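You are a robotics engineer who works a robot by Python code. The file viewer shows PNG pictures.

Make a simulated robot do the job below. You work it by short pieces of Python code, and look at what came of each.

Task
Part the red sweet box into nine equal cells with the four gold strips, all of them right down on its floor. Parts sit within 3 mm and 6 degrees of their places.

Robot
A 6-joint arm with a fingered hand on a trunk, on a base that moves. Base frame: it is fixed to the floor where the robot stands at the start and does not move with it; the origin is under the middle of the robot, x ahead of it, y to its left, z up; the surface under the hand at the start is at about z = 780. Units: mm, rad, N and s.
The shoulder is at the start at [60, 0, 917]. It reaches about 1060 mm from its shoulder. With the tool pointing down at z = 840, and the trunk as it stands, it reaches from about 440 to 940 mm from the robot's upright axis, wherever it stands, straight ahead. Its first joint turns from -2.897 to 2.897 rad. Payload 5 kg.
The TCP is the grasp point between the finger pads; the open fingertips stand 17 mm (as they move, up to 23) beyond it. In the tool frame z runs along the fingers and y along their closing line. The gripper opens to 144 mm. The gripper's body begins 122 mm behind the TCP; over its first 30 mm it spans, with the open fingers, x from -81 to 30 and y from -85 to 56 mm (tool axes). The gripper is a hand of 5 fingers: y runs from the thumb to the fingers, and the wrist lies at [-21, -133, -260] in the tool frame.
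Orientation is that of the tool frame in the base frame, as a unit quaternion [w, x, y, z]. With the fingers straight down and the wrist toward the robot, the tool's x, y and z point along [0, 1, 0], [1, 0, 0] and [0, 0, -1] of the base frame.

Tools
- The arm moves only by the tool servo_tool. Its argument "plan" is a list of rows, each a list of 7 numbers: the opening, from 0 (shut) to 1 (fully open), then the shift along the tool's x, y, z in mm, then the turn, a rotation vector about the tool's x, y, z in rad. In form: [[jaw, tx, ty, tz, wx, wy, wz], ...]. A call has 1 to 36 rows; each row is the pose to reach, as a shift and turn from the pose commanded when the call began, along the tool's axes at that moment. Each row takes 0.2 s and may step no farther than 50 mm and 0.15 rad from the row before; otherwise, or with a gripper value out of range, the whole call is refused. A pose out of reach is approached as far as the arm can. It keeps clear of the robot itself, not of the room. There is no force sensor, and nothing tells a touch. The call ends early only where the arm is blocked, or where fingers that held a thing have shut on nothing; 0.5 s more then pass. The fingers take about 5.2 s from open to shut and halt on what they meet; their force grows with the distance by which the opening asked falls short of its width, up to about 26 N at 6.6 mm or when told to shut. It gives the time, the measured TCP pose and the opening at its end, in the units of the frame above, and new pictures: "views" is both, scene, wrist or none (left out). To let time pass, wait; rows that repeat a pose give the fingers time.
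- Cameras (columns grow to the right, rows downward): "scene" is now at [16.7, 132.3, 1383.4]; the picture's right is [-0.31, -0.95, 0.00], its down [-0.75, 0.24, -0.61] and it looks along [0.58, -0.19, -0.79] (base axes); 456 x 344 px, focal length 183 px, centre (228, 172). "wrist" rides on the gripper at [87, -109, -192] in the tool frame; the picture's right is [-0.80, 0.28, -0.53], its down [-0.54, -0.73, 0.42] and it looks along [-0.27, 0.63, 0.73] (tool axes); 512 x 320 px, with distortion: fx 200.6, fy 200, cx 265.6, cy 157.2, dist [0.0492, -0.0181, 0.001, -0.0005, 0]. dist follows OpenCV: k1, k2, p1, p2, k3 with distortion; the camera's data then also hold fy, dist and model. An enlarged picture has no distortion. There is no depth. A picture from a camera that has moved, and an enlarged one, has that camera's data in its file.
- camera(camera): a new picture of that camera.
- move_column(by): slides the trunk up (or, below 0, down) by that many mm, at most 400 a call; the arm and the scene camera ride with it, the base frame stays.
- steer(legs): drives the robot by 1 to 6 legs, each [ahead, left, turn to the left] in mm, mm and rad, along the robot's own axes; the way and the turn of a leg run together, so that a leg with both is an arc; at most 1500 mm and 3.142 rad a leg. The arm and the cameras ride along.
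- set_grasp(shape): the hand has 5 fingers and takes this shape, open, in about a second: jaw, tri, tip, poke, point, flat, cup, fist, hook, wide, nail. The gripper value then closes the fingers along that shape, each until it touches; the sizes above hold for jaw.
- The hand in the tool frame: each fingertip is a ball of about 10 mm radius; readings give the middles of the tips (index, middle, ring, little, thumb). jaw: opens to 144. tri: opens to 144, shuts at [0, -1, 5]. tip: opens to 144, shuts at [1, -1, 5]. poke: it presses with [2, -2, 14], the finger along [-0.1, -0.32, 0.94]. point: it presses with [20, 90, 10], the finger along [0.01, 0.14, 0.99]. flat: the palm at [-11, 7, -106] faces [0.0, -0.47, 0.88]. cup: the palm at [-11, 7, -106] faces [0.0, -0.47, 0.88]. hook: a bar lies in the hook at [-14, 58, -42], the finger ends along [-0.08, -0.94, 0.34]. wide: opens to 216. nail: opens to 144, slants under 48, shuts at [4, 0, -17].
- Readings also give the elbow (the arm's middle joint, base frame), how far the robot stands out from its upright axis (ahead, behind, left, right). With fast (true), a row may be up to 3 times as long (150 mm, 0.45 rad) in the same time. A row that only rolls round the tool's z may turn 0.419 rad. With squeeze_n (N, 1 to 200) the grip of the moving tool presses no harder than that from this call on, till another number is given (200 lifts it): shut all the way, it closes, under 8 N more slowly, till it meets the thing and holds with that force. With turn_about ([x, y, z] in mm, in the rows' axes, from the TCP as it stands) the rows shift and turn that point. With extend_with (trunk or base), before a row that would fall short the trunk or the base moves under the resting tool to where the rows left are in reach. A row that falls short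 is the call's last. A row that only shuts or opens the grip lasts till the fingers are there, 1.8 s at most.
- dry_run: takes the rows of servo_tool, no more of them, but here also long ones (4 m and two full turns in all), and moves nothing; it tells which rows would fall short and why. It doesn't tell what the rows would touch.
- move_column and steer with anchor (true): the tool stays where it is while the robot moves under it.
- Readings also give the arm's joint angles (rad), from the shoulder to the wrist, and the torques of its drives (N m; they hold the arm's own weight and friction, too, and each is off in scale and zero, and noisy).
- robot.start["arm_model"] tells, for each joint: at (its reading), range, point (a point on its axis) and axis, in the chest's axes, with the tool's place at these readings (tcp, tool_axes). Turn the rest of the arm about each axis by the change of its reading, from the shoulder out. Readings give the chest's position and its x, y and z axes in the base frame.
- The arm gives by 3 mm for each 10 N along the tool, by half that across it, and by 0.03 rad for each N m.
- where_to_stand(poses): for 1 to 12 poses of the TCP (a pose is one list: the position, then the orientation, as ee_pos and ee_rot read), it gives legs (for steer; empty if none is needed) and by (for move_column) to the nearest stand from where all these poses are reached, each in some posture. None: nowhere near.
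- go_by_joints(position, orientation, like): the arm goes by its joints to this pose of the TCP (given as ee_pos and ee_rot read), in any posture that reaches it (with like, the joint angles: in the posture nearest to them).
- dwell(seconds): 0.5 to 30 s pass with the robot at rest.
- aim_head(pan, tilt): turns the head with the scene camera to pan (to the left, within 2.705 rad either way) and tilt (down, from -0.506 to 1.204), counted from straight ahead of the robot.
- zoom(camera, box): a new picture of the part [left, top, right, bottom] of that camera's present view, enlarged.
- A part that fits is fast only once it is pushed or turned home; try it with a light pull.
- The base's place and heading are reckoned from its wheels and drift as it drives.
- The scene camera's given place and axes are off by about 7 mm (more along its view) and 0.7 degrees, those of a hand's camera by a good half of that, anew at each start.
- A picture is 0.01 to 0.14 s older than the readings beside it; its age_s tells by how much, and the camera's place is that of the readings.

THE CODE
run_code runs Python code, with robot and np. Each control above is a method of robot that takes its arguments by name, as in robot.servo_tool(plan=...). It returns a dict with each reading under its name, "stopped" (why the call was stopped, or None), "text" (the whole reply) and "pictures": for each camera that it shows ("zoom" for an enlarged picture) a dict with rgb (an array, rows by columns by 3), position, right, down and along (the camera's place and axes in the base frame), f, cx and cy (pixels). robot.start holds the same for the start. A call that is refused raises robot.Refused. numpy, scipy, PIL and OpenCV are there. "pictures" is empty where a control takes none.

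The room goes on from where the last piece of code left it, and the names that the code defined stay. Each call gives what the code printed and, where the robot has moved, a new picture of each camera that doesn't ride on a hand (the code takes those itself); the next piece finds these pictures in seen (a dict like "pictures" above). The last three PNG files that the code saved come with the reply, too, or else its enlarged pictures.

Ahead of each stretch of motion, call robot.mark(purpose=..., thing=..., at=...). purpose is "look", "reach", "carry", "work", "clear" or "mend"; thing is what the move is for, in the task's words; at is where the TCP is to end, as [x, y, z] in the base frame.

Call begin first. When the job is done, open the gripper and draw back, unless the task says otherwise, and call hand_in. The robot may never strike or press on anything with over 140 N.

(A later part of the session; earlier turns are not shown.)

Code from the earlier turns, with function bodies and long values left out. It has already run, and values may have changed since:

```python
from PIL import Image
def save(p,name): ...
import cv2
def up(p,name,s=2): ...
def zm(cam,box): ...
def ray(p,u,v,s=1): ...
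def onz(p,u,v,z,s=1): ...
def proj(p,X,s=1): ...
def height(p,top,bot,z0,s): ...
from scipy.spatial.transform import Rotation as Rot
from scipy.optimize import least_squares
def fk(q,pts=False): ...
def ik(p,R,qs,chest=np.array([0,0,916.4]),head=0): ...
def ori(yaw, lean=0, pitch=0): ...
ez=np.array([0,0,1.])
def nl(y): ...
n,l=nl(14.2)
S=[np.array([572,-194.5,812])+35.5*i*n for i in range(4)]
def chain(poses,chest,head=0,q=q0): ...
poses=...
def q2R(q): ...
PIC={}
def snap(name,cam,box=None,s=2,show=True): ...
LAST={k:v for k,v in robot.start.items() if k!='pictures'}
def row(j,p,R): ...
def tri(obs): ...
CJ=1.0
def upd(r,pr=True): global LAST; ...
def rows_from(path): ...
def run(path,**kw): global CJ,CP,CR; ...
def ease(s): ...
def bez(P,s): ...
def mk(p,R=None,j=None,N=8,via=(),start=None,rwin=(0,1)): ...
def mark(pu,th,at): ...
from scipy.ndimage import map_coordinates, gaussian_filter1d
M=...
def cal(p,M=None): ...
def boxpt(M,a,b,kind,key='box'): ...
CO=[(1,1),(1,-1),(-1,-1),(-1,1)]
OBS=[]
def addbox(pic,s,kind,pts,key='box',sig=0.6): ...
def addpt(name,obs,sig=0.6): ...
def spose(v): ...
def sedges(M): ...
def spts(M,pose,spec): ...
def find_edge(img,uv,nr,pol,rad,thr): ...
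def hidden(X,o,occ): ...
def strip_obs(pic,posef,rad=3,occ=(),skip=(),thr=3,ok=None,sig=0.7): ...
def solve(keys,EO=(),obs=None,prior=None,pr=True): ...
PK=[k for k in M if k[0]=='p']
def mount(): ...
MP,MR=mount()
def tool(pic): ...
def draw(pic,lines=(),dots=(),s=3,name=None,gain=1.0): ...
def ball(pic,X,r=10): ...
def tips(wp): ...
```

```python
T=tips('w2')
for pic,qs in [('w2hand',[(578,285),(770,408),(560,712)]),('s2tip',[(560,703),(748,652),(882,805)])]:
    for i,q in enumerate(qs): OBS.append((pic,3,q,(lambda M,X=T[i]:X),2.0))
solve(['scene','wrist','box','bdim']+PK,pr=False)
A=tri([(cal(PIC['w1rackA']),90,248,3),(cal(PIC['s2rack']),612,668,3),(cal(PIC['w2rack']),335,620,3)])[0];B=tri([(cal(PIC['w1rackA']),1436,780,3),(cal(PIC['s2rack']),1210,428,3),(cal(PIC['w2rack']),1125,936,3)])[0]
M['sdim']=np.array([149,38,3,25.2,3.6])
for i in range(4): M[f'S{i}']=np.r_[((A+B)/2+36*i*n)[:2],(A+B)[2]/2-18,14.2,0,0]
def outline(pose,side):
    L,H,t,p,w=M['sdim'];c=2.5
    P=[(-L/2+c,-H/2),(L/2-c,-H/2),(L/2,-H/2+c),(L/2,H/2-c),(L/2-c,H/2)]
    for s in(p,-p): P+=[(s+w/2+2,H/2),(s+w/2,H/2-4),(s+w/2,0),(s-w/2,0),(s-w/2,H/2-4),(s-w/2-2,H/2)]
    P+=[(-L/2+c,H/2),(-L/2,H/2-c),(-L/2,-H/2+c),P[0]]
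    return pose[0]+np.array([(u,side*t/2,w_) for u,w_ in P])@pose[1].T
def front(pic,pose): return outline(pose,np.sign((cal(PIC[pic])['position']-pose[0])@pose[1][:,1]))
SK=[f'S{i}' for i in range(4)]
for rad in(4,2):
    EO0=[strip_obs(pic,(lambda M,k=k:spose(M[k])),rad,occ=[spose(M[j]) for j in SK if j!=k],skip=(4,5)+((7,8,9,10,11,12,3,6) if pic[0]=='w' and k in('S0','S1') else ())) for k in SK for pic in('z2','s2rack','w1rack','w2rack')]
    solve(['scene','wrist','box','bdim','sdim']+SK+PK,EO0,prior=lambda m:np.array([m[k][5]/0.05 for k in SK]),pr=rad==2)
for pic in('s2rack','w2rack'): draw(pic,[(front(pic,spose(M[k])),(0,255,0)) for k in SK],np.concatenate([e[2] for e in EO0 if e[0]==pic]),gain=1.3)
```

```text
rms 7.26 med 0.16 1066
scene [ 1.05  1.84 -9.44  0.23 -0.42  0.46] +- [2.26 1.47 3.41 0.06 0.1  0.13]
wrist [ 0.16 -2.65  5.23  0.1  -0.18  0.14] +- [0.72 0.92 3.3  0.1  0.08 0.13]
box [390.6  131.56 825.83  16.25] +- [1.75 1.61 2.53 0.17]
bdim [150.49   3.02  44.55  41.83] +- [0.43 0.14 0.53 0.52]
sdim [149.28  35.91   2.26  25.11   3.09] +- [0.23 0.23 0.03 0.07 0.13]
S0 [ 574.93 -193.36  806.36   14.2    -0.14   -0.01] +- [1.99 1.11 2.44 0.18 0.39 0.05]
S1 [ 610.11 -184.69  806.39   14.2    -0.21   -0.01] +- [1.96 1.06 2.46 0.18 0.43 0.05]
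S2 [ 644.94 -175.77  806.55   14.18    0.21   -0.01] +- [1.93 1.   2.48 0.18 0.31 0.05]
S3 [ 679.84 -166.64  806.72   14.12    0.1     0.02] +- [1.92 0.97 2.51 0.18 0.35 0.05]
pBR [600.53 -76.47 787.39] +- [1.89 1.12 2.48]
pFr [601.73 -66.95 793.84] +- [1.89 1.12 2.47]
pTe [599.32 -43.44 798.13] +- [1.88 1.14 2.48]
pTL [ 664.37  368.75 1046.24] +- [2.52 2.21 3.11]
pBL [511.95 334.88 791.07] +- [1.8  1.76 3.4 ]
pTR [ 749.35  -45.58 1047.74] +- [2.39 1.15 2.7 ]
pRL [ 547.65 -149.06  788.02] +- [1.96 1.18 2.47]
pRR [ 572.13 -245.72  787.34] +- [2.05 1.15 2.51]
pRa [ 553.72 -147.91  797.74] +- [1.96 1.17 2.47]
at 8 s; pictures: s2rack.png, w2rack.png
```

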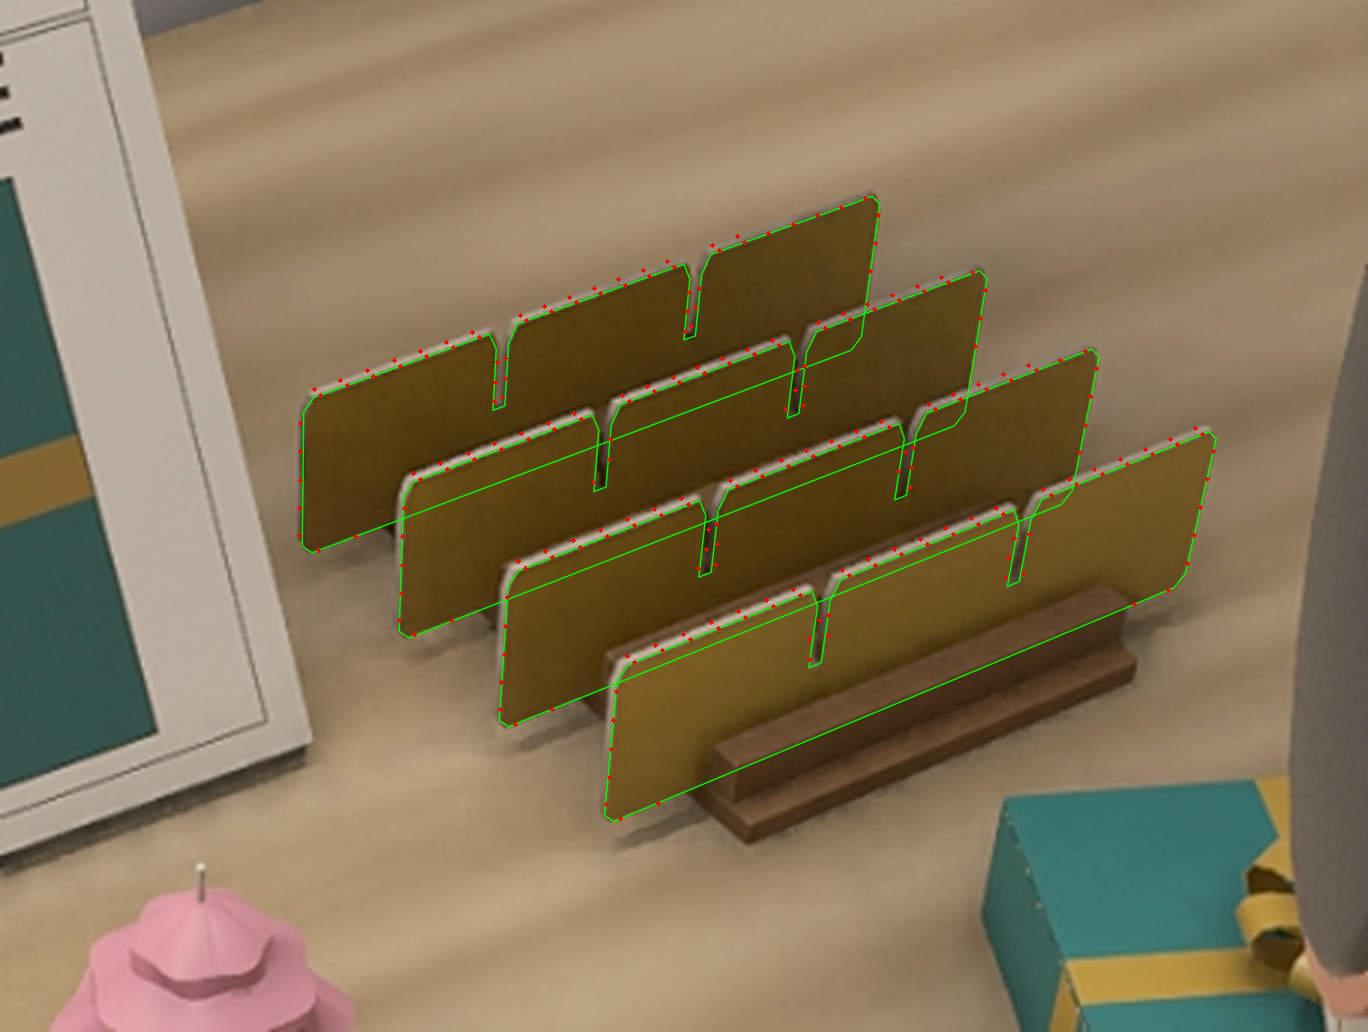

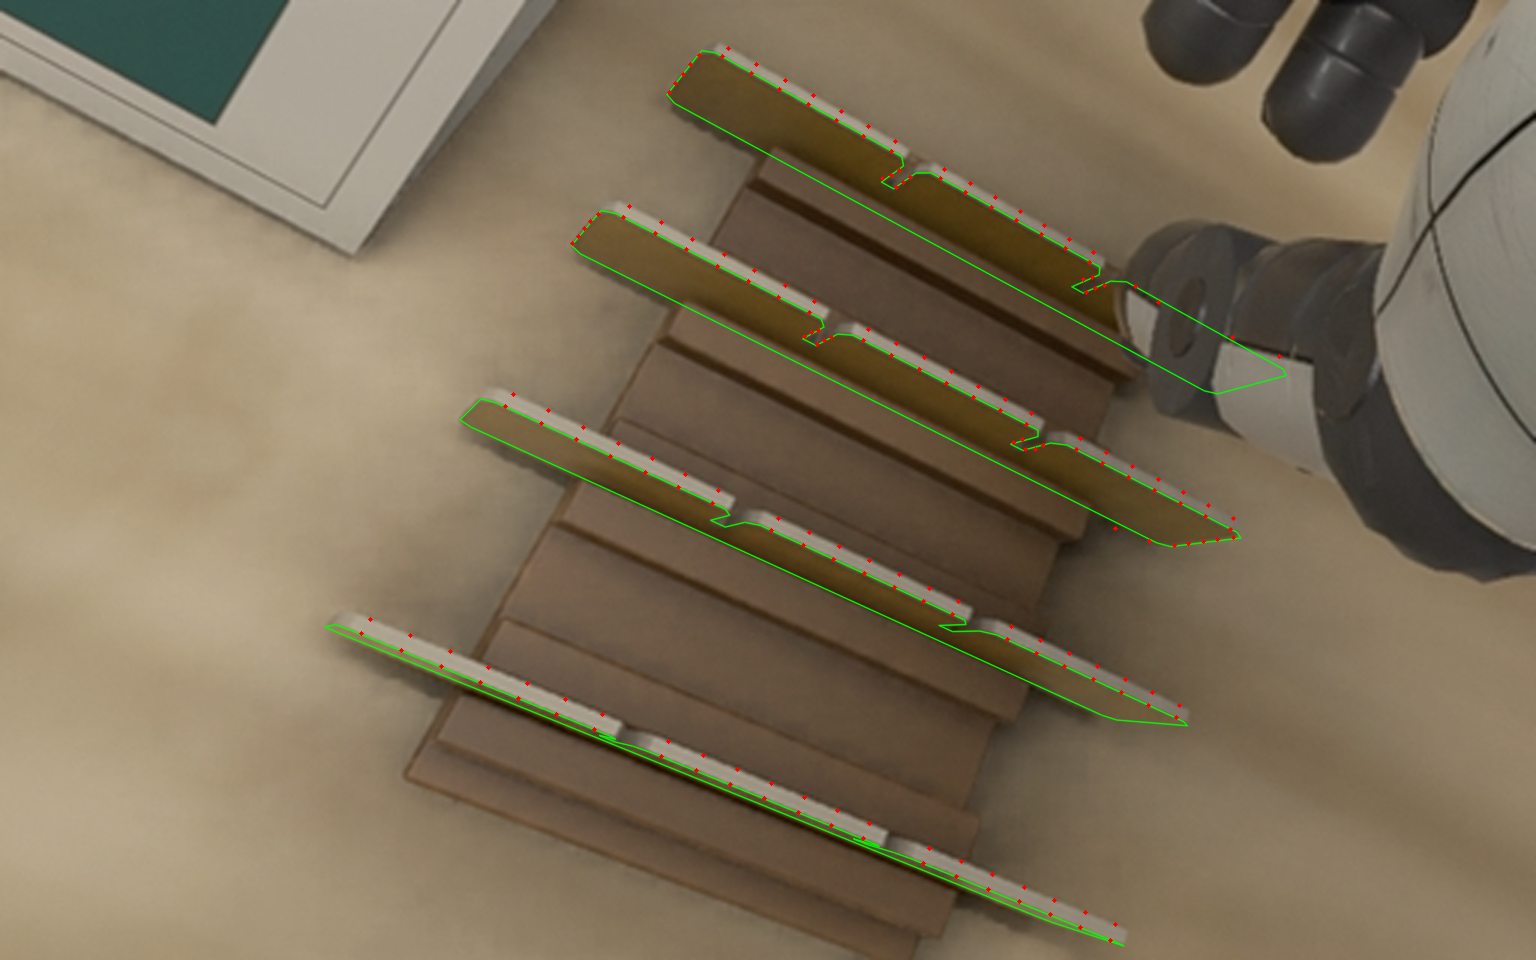

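```python
del OBS[-6:]
for pic,qs in [('w2hand',[(578,285),(770,408),(560,712)]),('s2tip',[(560,703),(748,652),(882,805)])]:
    for i,q in zip((0,1,4),qs): OBS.append((pic,3,q,(lambda M,X=T[i]:X),2.0))
flat=lambda m:np.array([m[k][5]/0.05 for k in SK]+[m[k][4]/0.2 for k in SK]+[(m[k][2]-m['S0'][2])/0.05 for k in SK])
solve(['scene','wrist','box','bdim','sdim']+SK+PK,EO0,prior=flat)
print(robot.dry_run(plan=[row(0.14,p,R) for _,p,R in poses[:9]])['text'])
```

```text
rms 0.53 med 0.16 1074
scene [ 1.23  0.07 -4.5   0.13 -0.41  0.47] +- [1.81 1.03 1.08 0.04 0.09 0.12]
wrist [ 0.11 -1.86  9.75  0.08 -0.18  0.17] +- [0.47 0.46 1.13 0.09 0.07 0.12]
box [392.95 130.24 823.55  16.23] +- [0.72 0.88 1.17 0.16]
bdim [150.05   3.01  44.39  41.88] +- [0.39 0.14 0.51 0.51]
sdim [149.06  35.87   2.26  25.06   3.08] +- [0.2  0.15 0.03 0.07 0.12]
S0 [ 577.32 -194.22  803.17   14.16   -0.02   -0.02] +- [0.79 0.57 0.65 0.16 0.17 0.05]
S1 [ 612.43 -185.56  803.16   14.16   -0.04   -0.02] +- [0.77 0.53 0.65 0.16 0.18 0.05]
S2 [ 647.38 -176.73  803.18   14.14    0.1    -0.01] +- [0.74 0.49 0.65 0.16 0.18 0.05]
S3 [ 682.3  -167.64  803.19   14.07    0.05    0.02] +- [0.73 0.48 0.65 0.17 0.18 0.05]
pBR [603.01 -77.53 784.12] +- [0.81 0.57 0.78]
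pFr [604.22 -68.02 790.57] +- [0.81 0.57 0.75]
pTe [601.82 -44.54 794.88] +- [0.83 0.59 0.81]
pTL [ 665.79  366.41 1043.55] +- [2.17 1.8  1.98]
pBL [514.06 332.99 788.68] +- [1.14 1.16 2.41]
pTR [ 751.84  -46.74 1044.08] +- [1.72 0.79 1.05]
pRL [ 550.15 -149.99  784.84] +- [0.8  0.65 0.85]
pRR [ 574.55 -246.57  784.09] +- [0.86 0.68 0.91]
pRa [ 556.21 -148.85  794.55] +- [0.8  0.64 0.84]
would fall short: row 2, 3, 4 (row 2: the arm would meet the robot's body; short by 94.0 mm and 0.0 rad; another posture of the arm reaches the last pose; with extend_with the robot looks for a place from which the rows are in reach)
fingertips at the last pose, as now bent (base frame): [[380.0, 118.0, 801.0], [404.0, 125.0, 808.0], [412.0, 96.0, 896.0], [426.0, 98.0, 909.0], [403.0, 82.0, 807.0]]
at 8 s; pictures: scene
```

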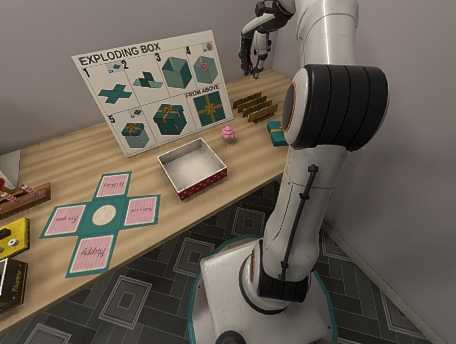

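```python
n,l=nl(14.15);bn,bl=nl(16.23)
S=[np.r_[M[k][:2],815.] for k in SK];BC=np.r_[M['box'][:2],812.]
poses=[('S4',S[3],ori(14.2)),('hi',BC+24.5*bn+80*ez,ori(16.2)),('boxfar',BC+25*bn,ori(16.2)),('hi',BC-25*bn+80*ez,ori(16.2)),('boxnear',BC-25*bn,ori(16.2)),
('g1',S[0]-50*l,ori(14.2,-30)),('r1',S[0]+95*ez,ori(14.2,65)),('g2',S[1]+46*ez,ori(14.2,-78)),('up',S[0]+146*ez,ori(14.2,0)),
('ins+',BC+25*bl,ori(106.2,12)),('ins+',BC-25*bl,ori(106.2,12))]
def R2q(R): x,y,z,w=Rot.from_matrix(R).as_quat();return [w,x,y,z]
print(robot.where_to_stand(poses=[list(map(float,p))+list(map(float,R2q(R))) for _,p,R in poses])['text'])
for sh in([-100,0],[-140,0],[-170,0],[0,100],[-50,100],[-50,150],[-100,50],[-100,100],[-120,-50]):
    t=robot.dry_run(plan=[row(0.14,p-np.r_[sh,0],R) for _,p,R in poses])['text'];print(sh,t.split('\n')[0])
```

```text
legs: [[0.0, -150.0, 0.0]]
by: 0.0
[-100, 0] would fall short: row 4, 5 (row 4: the arm would meet the robot's body; short by 9.0 mm and 0.0 rad; another posture of the arm reaches the last pose; with extend_with the robot looks for a place from which the rows are in reach)
[-140, 0] would fall short: row 8, 9, 10, 11 (row 8: the arm is stretched; short by 19.0 mm and 0.768 rad; another posture of the arm reaches the last pose; with extend_with the robot looks for a place from which the rows are in reach)
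[-170, 0] would fall short: row 6, 8, 9 (row 6: the arm is stretched; short by 17.0 mm and 0.017 rad; another posture of the arm reaches the last pose; with extend_with the robot looks for a place from which the rows are in reach)
[0, 100] would fall short: row 2, 3, 4, 5, 6 (row 2: the arm would meet the robot's body; short by 81.0 mm and 0.0 rad; another posture of the arm reaches the last pose; with extend_with the robot looks for a place from which the rows are in reach)
[-50, 100] would fall short: row 2, 3, 4, 5, 6, 8, 9 (row 2: the arm would meet the robot's body; short by 13.0 mm and 0.0 rad; another posture of the arm reaches the last pose; with extend_with the robot looks for a place from which the rows are in reach)
[-50, 150] would fall short: row 2, 3, 4, 5, 6, 7, 8, 9, 11 (row 2: the arm would meet the robot's body; short by 4.0 mm and 0.0 rad; another posture of the arm reaches the last pose; with extend_with the robot looks for a place from which the rows are in reach)
[-100, 50] would fall short: row 4, 5, 8, 9 (row 4: the arm would meet the robot's body; short by 16.0 mm and 0.0 rad; another posture of the arm reaches the last pose; with extend_with the robot looks for a place from which the rows are in reach)
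[-100, 100] would fall short: row 4, 5, 6, 7, 8, 9 (row 4: the arm would meet the robot's body; short by 18.0 mm and 0.0 rad; another posture of the arm reaches the last pose; with extend_with the robot looks for a place from which the rows are in reach)
[-120, -50] every row is in reach
at 8 s; pictures: scene
```

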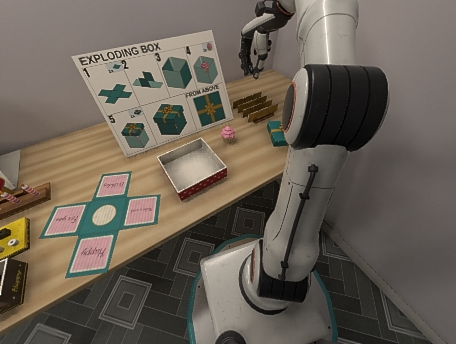

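```python
p=snap('s2','scene',s=3)
for q in [(322,222),(440,338)]: print(onz(cal(p),*q,0))
poses2=poses+[('x',S[1]+100*ez,ori(14.2,0)),('g1',S[1]-55*l,ori(14.2,-35)),('r1',S[1]+95*ez-20*l,ori(14.2,70)),('x',S[1]+180*ez,ori(14.2,0)),('g2',S[1]+46*ez-90*l,ori(14.2,-80)),('g2',S[0]+46*ez-90*l,ori(14.2,-80))]
for sh in([-120,-50],[-110,-70],[-90,-90],[-70,-110],[-100,-100]):
    t=robot.dry_run(plan=[row(0.14,p-np.r_[sh,0],R) for _,p,R in poses2[:11]])['text'];print(sh,t.split('\n')[0])
    t=robot.dry_run(plan=[row(0.14,p-np.r_[sh,0],R) for _,p,R in poses2[11:]])['text'];print(sh,t.split('\n')[0])
```

```text
[ 300.   -641.66   -0.  ]
[-397.26 -832.33    0.  ]
[-120, -50] every row is in reach
[-120, -50] would fall short: row 5, 6 (row 5: the arm is stretched; short by 141.0 mm and 1.222 rad; no clear posture reaches the last pose from here; it does with the base 71.0 mm ahead and -71.0 to the left; it does with the tool turned by [0.367, 0.035, -0.367] rad about the base axes; with extend_with the robot looks for a place from which the rows are in reach)
[-110, -70] every row is in reach
[-110, -70] would fall short: row 5, 6 (row 5: the arm is stretched; short by 105.0 mm and 0.908 rad; the last pose is in reach with the trunk moved by 50.0 mm; with extend_with the robot looks for a place from which the rows are in reach)
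[-90, -90] every row is in reach
[-90, -90] every row is in reach
[-70, -110] every row is in reach
[-70, -110] every row is in reach
[-100, -100] every row is in reach
[-100, -100] would fall short: row 5 (row 5: the arm is stretched; short by 16.0 mm and 0.14 rad; another posture of the arm reaches the last pose; with extend_with the robot looks for a place from which the rows are in reach)
at 8 s; pictures: scene, s2.png
```

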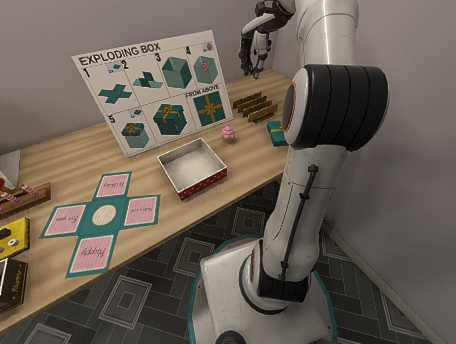

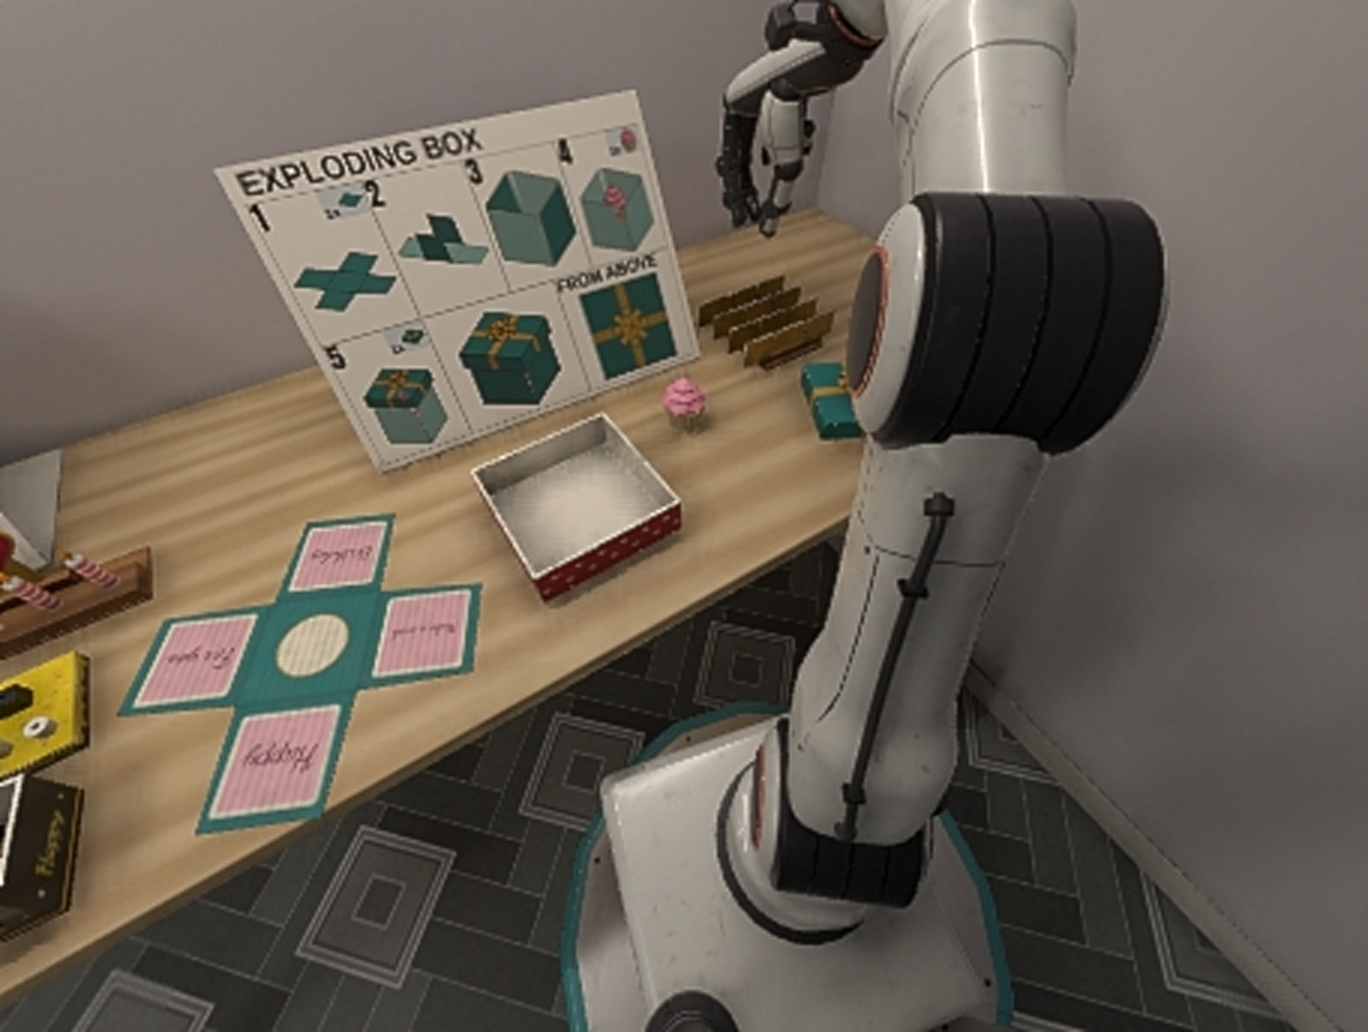

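```python
for k,q in [('w1',(618,530)),('w1',(605,638)),('w2',(710,495)),('w2',(709,638))]:
    X=onz(cal(PIC[k]),*q,780,2)-S[0];print('table end',X@n,X@l)
mark('reach','gold strip',S[3])
r=robot.steer(legs=[[-80,-100,0]],anchor=True);upd(r);print(r['robot x, y, heading'],r['stands out'])
snap('w3','wrist',show=False)
snap('w3rack','wrist',[90,182,300,319],show=False)
def look(name,cam,X,m=6,s=3,show=True):
    p=snap('_'+cam,cam,show=False);uv=proj(cal(p),np.array(X));W,H=p['rgb'].shape[1::-1];del PIC['_'+cam]
    lo=np.clip(uv.min(0)-m,0,[W-5,H-5]);hi=np.clip(uv.max(0)+m,5,[W-1,H-1])
    return snap(name,cam,[*lo,*hi],s,show)
def boxc(): return [boxpt(M,a,b,k) for a,b in CO for k in('ot','ob')]
def rackc(): return np.concatenate([outline(spose(M[k]),1) for k in SK])
look('s3box','scene',boxc(),3,show=False);look('s3rack','scene',rackc(),10,show=False)
def boxl(key='box'): return [([boxpt(M,a,b,k,key) for a,b in CO+CO[:1]],(0,255,255)) for k in('ot','it')]
for pic in('s3rack','w3rack'): draw(pic,[(front(pic,spose(M[k])),(0,255,0)) for k in SK],s=2)
draw('s3box',boxl(),s=2)
```

```text
table end 161.65371324132028 -323.9524407873074
table end 42.20323828335284 -326.30266066754314
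table end 195.38529443835188 -322.9109206084236
table end 60.22442450891211 -321.23727645200813
t 11.6 stop None pos [665.2, -166.9, 926.3] err [-0.35  3.93  1.3 ] [ 0.41 -0.03 -0.18] open 19.2 
 tips [[13.6, 19.9, 5.4], [-13.4, 19.6, 6.3], [-34.7, -9.6, -79.9], [-51.9, -11.9, -88.1], [-0.4, -20.9, 3.7]] 
 q [0.216, 0.414, 0.0, 0.979, -0.101, 1.389, -0.894] tq [-0.97, -30.34, 1.21, -17.57, 1.36, -1.4, 0.0] chest [-80.5, -99.6, 767.7]
[-78.6, -96.4, -0.001] [825.0, 319.0, 319.0, 319.0]
at 12 s; pictures: scene, s3rack.png, w3rack.png, s3box.png
```

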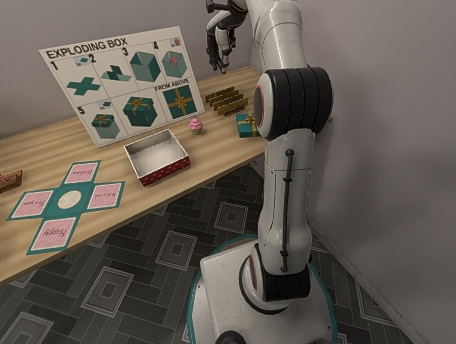

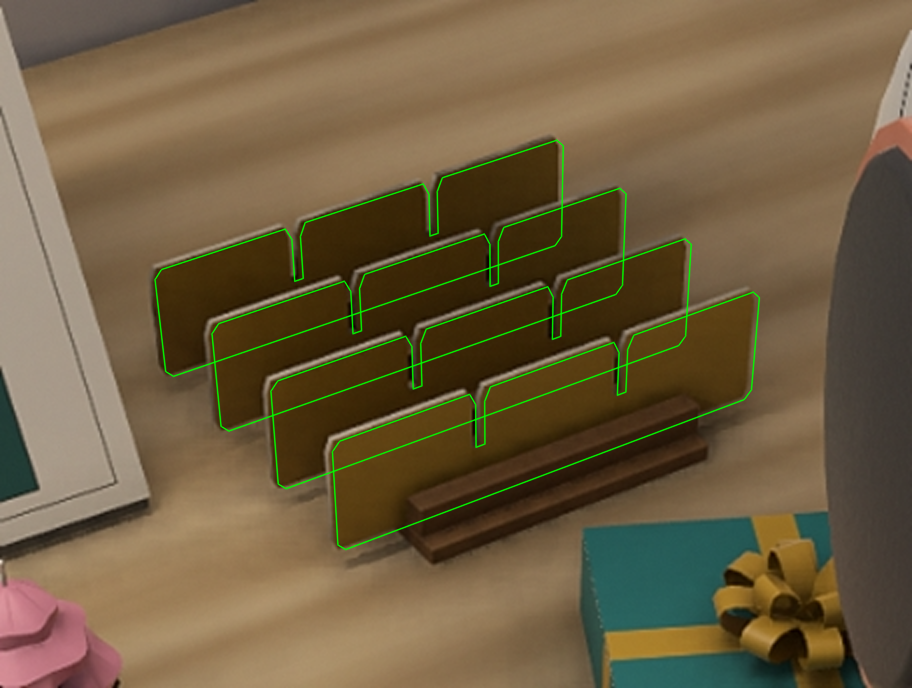

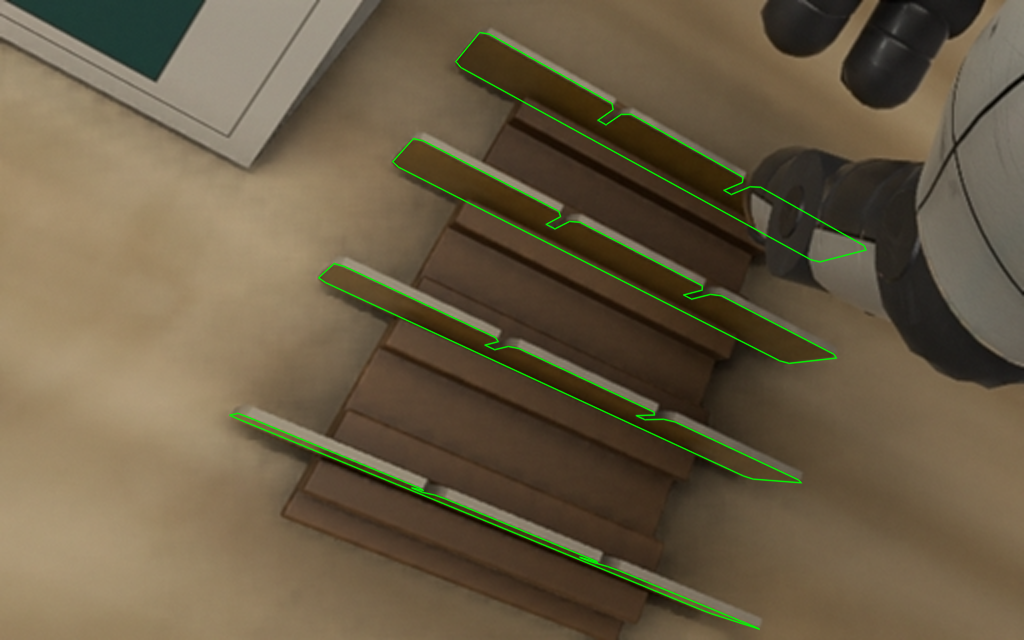

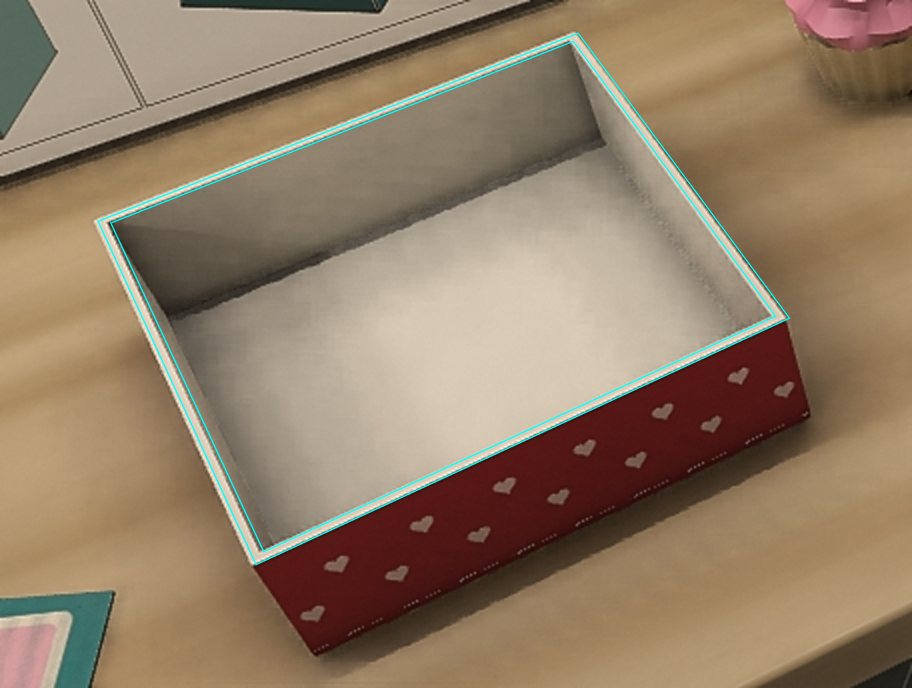

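```python
print(tool('w3')[0],LAST['ee_pos'])
CP=np.array(LAST['ee_pos']);CR=q2R(LAST['ee_rot'])
G=np.r_[M['S3'][:2],817.5]
mark('reach','first gold strip',G)
run(mk(G+26*ez+1.5*n,ori(14.1),0.09,N=8))
def status(tag,X,m=8):
    look('w'+tag,'wrist',X,m,show=False);look('s'+tag,'scene',X,m,show=False)
    p,R=tool('w'+tag);print('cam-tool err',p-CP,np.degrees(Rot.from_matrix(CR.T@R).as_rotvec()))
status('4',np.r_[outline(spose(M['S3']),1),outline(spose(M['S2']),1),[CP+20*ez]])
for pic in('s4','w4'): draw(pic,[(front(pic,spose(M[k])),(0,255,0)) for k in SK[2:]]+[(ball(pic,X),(0,255,255)) for X in tips('w4')[[0,1,4]]],s=2,gain=1.3)
```

```text
[ 663.06 -168.97  924.61] [665.2, -166.9, 926.3]
t 13.5 stop None pos [684.4, -167.4, 842.6] err [ 0.65 -0.12 -0.9 ] [ 0.02 -0.16  0.13] open 12.4 
 tips [[12.8, 15.4, 5.8], [-12.9, 15.9, 6.2], [-34.7, -9.6, -79.9], [-51.9, -11.9, -88.1], [0.1, -17.8, 4.0]] 
 q [0.208, 0.424, 0.0, 1.168, 0.005, 1.145, -0.86] tq [-1.36, -31.66, 1.09, -17.46, 1.37, -1.51, 0.02] chest [-80.3, -99.4, 767.7]
cam-tool err [-1.02 -0.52 -0.14] [-0.04 -0.2   0.37]
at 14 s; pictures: scene, s4.png, w4.png
```

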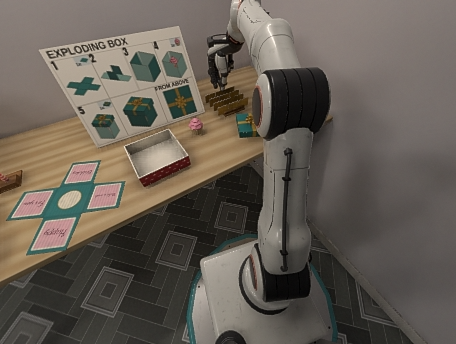

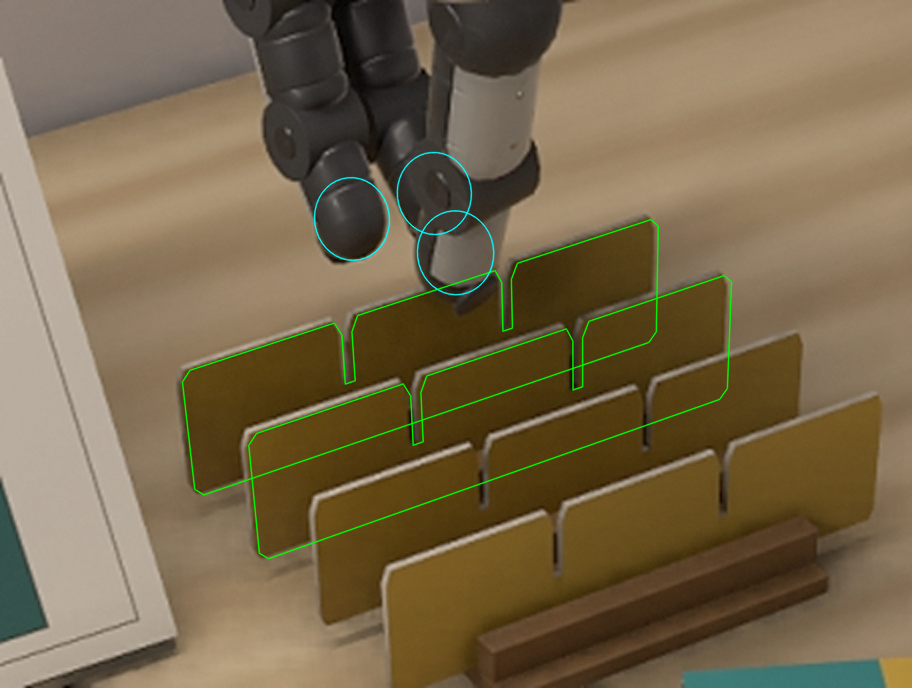

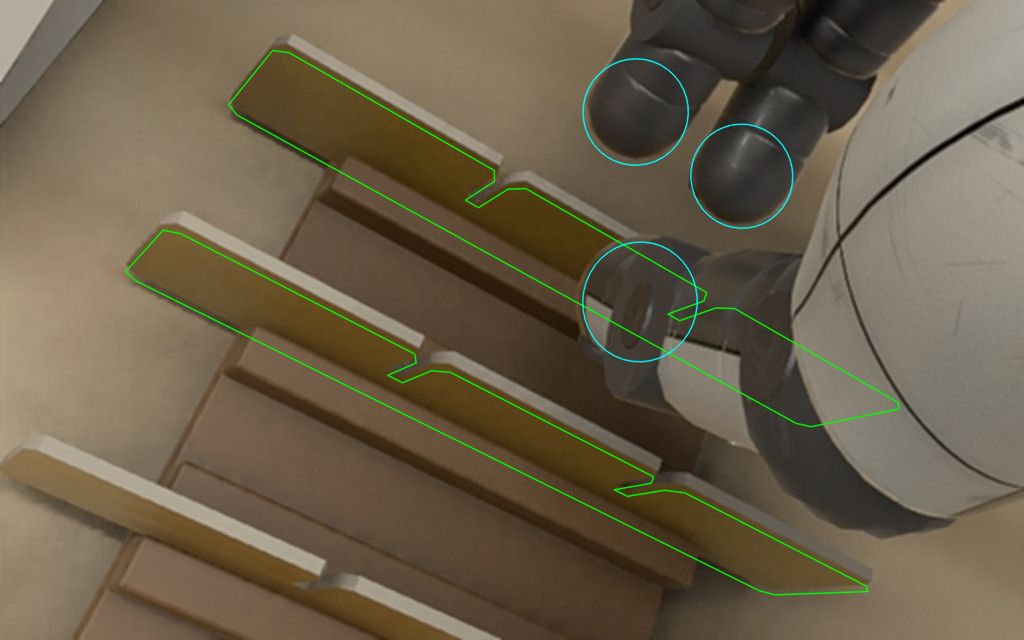

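```python
def dkey(p): return 'd_%s_%.1f'%(p['cam'],p['last']['clock'])
def cal(p,M=None):
    M=M or globals()['M'];e=M[p['cam']];R=np.stack([p['right'],p['down'],p['along']],1);o=np.array(p['position'])
    d=M.get(dkey(p))
    if d is not None:
        c=np.array(p['last']['ee_pos']) if p['cam']=='wrist' else o
        D=Rot.from_rotvec(np.radians(d[3:])).as_matrix();o=c+D@(o-c)+d[:3];R=D@R
    R2=R@Rot.from_rotvec(np.radians(e[3:])).as_matrix()
    q=dict(p);q.update(position=o+R@e[:3],right=R2[:,0],down=R2[:,1],along=R2[:,2],raw=(o,R));return q
def tool(pic,m=None):
    o,R=cal(PIC[pic],m)['raw'];R=Rot.from_matrix(R).as_matrix()@MR.T
    return o-R@MP,R
def dk(*pics):
    ks=sorted({dkey(PIC[p]) for p in pics})
    for k in ks: M.setdefault(k,np.zeros(6))
    return ks
def dprior(ks,st=0.8,sr=0.1): return lambda m:np.concatenate([m[k]/([st]*3+[sr]*3) for k in ks])
def handok(wp):
    p0,R=tool(wp);T=tips(wp)
    B=[(T[4]+R@np.array([0,-0.35*s,-s]),15+0.12*s) for s in range(-5,130,8)]+[(T[i]+R@np.array([0,0.4*s,-s]),13) for i in(0,1) for s in range(0,60,10)]
    def ok(X,p):
        o=p['position'];d=X-o;D=np.linalg.norm(d);d=d/D
        for c,r in B:
            t=(c-o)@d
            if np.linalg.norm(c-o-t*d)<r and t<D+5: return False
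        return True
    return ok
def rack_obs(pics,ks,rad,wp,present=None):
    present=present or ks
    return [strip_obs(pic,(lambda M,k=k:spose(M[k])),rad,occ=[spose(M[j]) for j in present if j!=k],skip=(4,5),ok=handok(wp)) for k in ks for pic in pics]
for pics,wp in[(('w3rack','s3rack'),'w3'),(('w4','s4'),'w4')]:
    ks=dk(*pics)
    for rad in(4,2):
        E=rack_obs(pics,SK[1:],rad,wp,SK);solve(ks,E,[],dprior(ks,1.5,0.15),pr=rad==2)
    p,R=tool(wp);print(p,p-PIC[wp]['last']['ee_pos'])
print((p-G)@n,(p-G)@l,(p-G)[2],np.degrees(Rot.from_matrix(CR.T@R).as_rotvec()))
print(PIC['s3rack']['position'],PIC['s4']['position'],PIC['s3rack']['along']*100,PIC['s4']['along']*100)
```

```text
rms 0.59 med 0.17 365
d_scene_11.6 [ 0.87  0.44 -0.51 -0.01  0.03 -0.14] +- [0.91 1.12 1.13 0.06 0.07 0.07]
d_wrist_11.6 [-0.63 -0.22  0.32  0.02 -0.41 -0.06] +- [0.39 0.28 0.33 0.13 0.22 0.05]
[ 662.44 -169.19  924.92] [-2.76 -2.29 -1.38]
rms 0.61 med 0.17 294
d_scene_13.5 [ 0.83  0.08 -0.53 -0.02  0.02 -0.09] +- [0.8  1.03 1.06 0.05 0.06 0.06]
d_wrist_13.5 [-0.7  -0.89 -1.01  0.04 -0.33 -0.06] +- [0.09 0.1  0.21 0.13 0.19 0.05]
[ 682.02 -168.69  842.34] [-2.38 -1.29 -0.26]
-0.5250544716528307 -0.9434904750514579 24.839032935168916 [-0.37 -0.24  0.43]
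[ -63.7   32.3 1234.1] [ -63.4   32.5 1234. ] [ 58.19 -18.51 -79.19] [ 58.18 -18.51 -79.2 ]
at 14 s; pictures: none, as the robot has not moved
```

```python
def setoff(wp):
    global OFF,ROFF
    p,R=tool(wp);OFF=p-CP;ROFF=CR.T@R
    print('OFF',OFF,np.degrees(Rot.from_matrix(ROFF).as_rotvec()))
setoff('w4')
tgt=G+1.0*n-OFF;Rt=ori(14.1)@Rot.from_rotvec(-0.6*Rot.from_matrix(ROFF).as_rotvec()).as_matrix()
path=mk(tgt,Rt,N=6,via=[tgt+24*ez+1*n]);path+=[(0,tgt,Rt)]*2
run(path,squeeze_n=10)
status('5',np.r_[outline(spose(M['S3']),1),outline(spose(M['S2']),1),[CP+20*ez]])
for pic in('s5','w5'): draw(pic,[(front(pic,spose(M[k])),(0,255,0)) for k in SK[2:]]+[(ball(pic,X),(0,255,255)) for X in tips('w5')[[0,1,4]]],s=2,gain=1.3)
```

```text
OFF [-1.73 -1.41 -1.16] [-0.37 -0.24  0.43]
t 17.0 stop None pos [683.3, -167.6, 818.4] err [-1.7  -1.61 -0.26] [-0.31 -0.07  0.14] open 0.1 
 tips [[12.1, 7.8, 5.8], [-13.3, 8.0, 6.2], [-35.6, -7.8, -91.5], [-51.9, -7.9, -98.7], [0.0, -10.8, 3.8]] 
 q [0.211, 0.422, 0.0, 1.232, 0.052, 1.077, -0.874] tq [-0.52, -31.06, 1.61, -18.17, 1.28, -1.35, -0.08] chest [-80.3, -99.4, 767.7]
cam-tool err [-0.31 -1.62 -0.64] [-0.23 -0.09  0.26]
at 17 s; pictures: scene, s5.png, w5.png
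```

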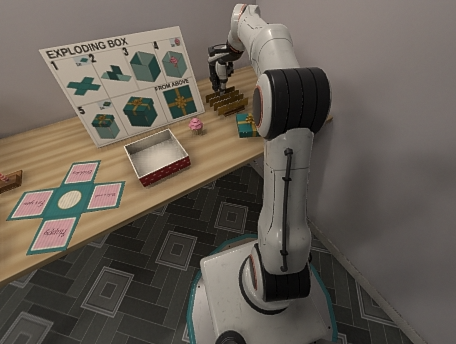

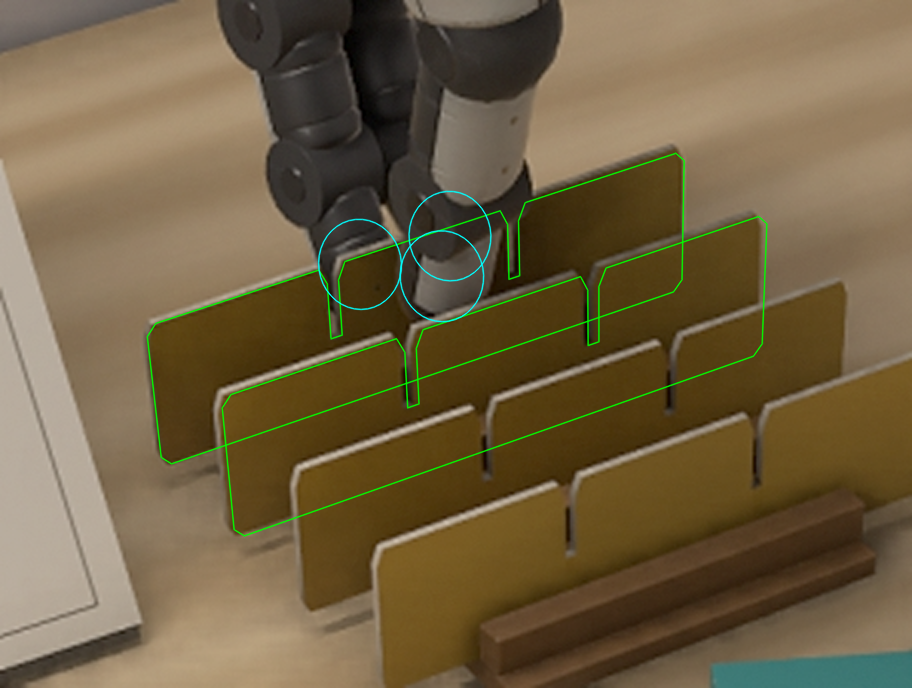

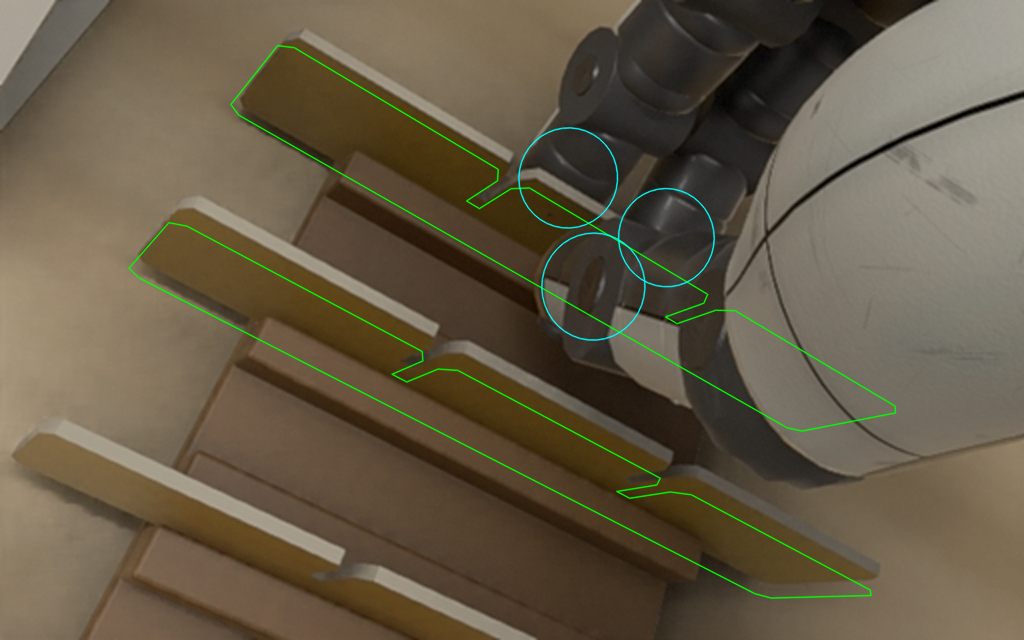

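```python
ks=dk('w5','s5')
for rad in(9,4,2):
    E=rack_obs(('w5','s5'),SK[1:3],rad,'w5',SK);solve(ks,E,[],dprior(ks,1.5,0.15),pr=rad==2)
setoff('w5')
print('cupcake',tri([(cal(PIC['s2rack']),200,866,3),(cal(PIC['w1']),36,538,2)]))
def flow(pts,R=None,j=None,N=20,rad=40,rwin=(0.1,0.9),start=None,jat=0):
    j0,p0,Ra=start if start else (CJ,CP,CR)
    P=[np.array(p0,float)]+[np.array(x,float) for x in pts];D=[P[0]];rad=np.broadcast_to(rad,len(P)-2)
    for i in range(1,len(P)-1):
        a=P[i-1]-P[i];b=P[i+1]-P[i];la,lb=np.linalg.norm(a),np.linalg.norm(b)
        ra=min(rad[i-1],la*(1 if i==1 else .5));rb=min(rad[i-1],lb*(1 if i==len(P)-2 else .5))
        D+=[bez([P[i]+a/la*ra,P[i],P[i]+b/lb*rb],s) for s in np.linspace(0,1,15)]
    D=np.array(D+[P[-1]]);L=np.r_[0,np.cumsum(np.linalg.norm(np.diff(D,axis=0),axis=1))]
    R=Ra if R is None else R;j=j0 if j is None else j;rv=Rot.from_matrix(Ra.T@R).as_rotvec();out=[]
    for i in range(1,N+1):
        s=ease(i/N)*L[-1];sr=ease(np.clip((i/N-rwin[0])/(rwin[1]-rwin[0]),0,1))
        out.append((j if i/N>=jat else j0,np.array([np.interp(s,L,D[:,k]) for k in range(3)]),Ra@Rot.from_rotvec(rv*sr).as_matrix()))
    return out
BC=np.r_[M['box'][:2],0]
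tgt=BC+26*bn+864*ez-OFF
mark('carry','first gold strip',BC+25*bn+814.5*ez)
path=flow([CP+80*ez,CP+80*ez-130*n,tgt+34*ez,tgt],ori(16.2)@ROFF.T,N=24,rad=[40,90,30],rwin=(0.3,0.9))
run(path)
status('6',np.r_[boxc(),[CP+20*ez]],4)
for pic in('s6','w6'): draw(pic,boxl()+[(ball(pic,X),(0,255,255)) for X in tips('w6')[[0,1,4]]],s=3,gain=1.1)
```

```text
rms 1.11 med 0.16 195
d_scene_17.0 [-0.19  0.21  0.53 -0.    0.04 -0.09] +- [0.91 1.08 1.14 0.06 0.08 0.07]
d_wrist_17.0 [-2.17 -1.16 -0.87 -0.02 -1.35 -0.34] +- [0.18 0.21 0.4  0.14 0.5  0.12]
OFF [-2.47 -2.79 -1.48] [-1.53 -0.44  0.6 ]
cupcake (array([495.28, -19.89, 846.88]), [0.23, 0.23])
t 22.7 stop None pos [420.4, 138.4, 863.4] err [ 0.02 -1.9  -2.08] [ 0.14 -0.12  0.22] open 0.1 
 tips [[12.1, 7.8, 5.8], [-13.3, 8.0, 6.2], [-35.4, -7.0, -93.7], [-52.6, -7.2, -99.7], [0.0, -10.8, 3.8]] 
 q [-0.497, -0.222, 0.0, 1.873, -0.426, 1.035, -0.007] tq [-0.86, -15.44, 1.93, -18.94, -0.09, -2.17, 0.03] chest [-80.7, -97.4, 767.8]
cam-tool err [-0.79 -0.72 -2.54] [-0.01 -0.01  0.3 ]
at 23 s; pictures: scene, s6.png, w6.png
```

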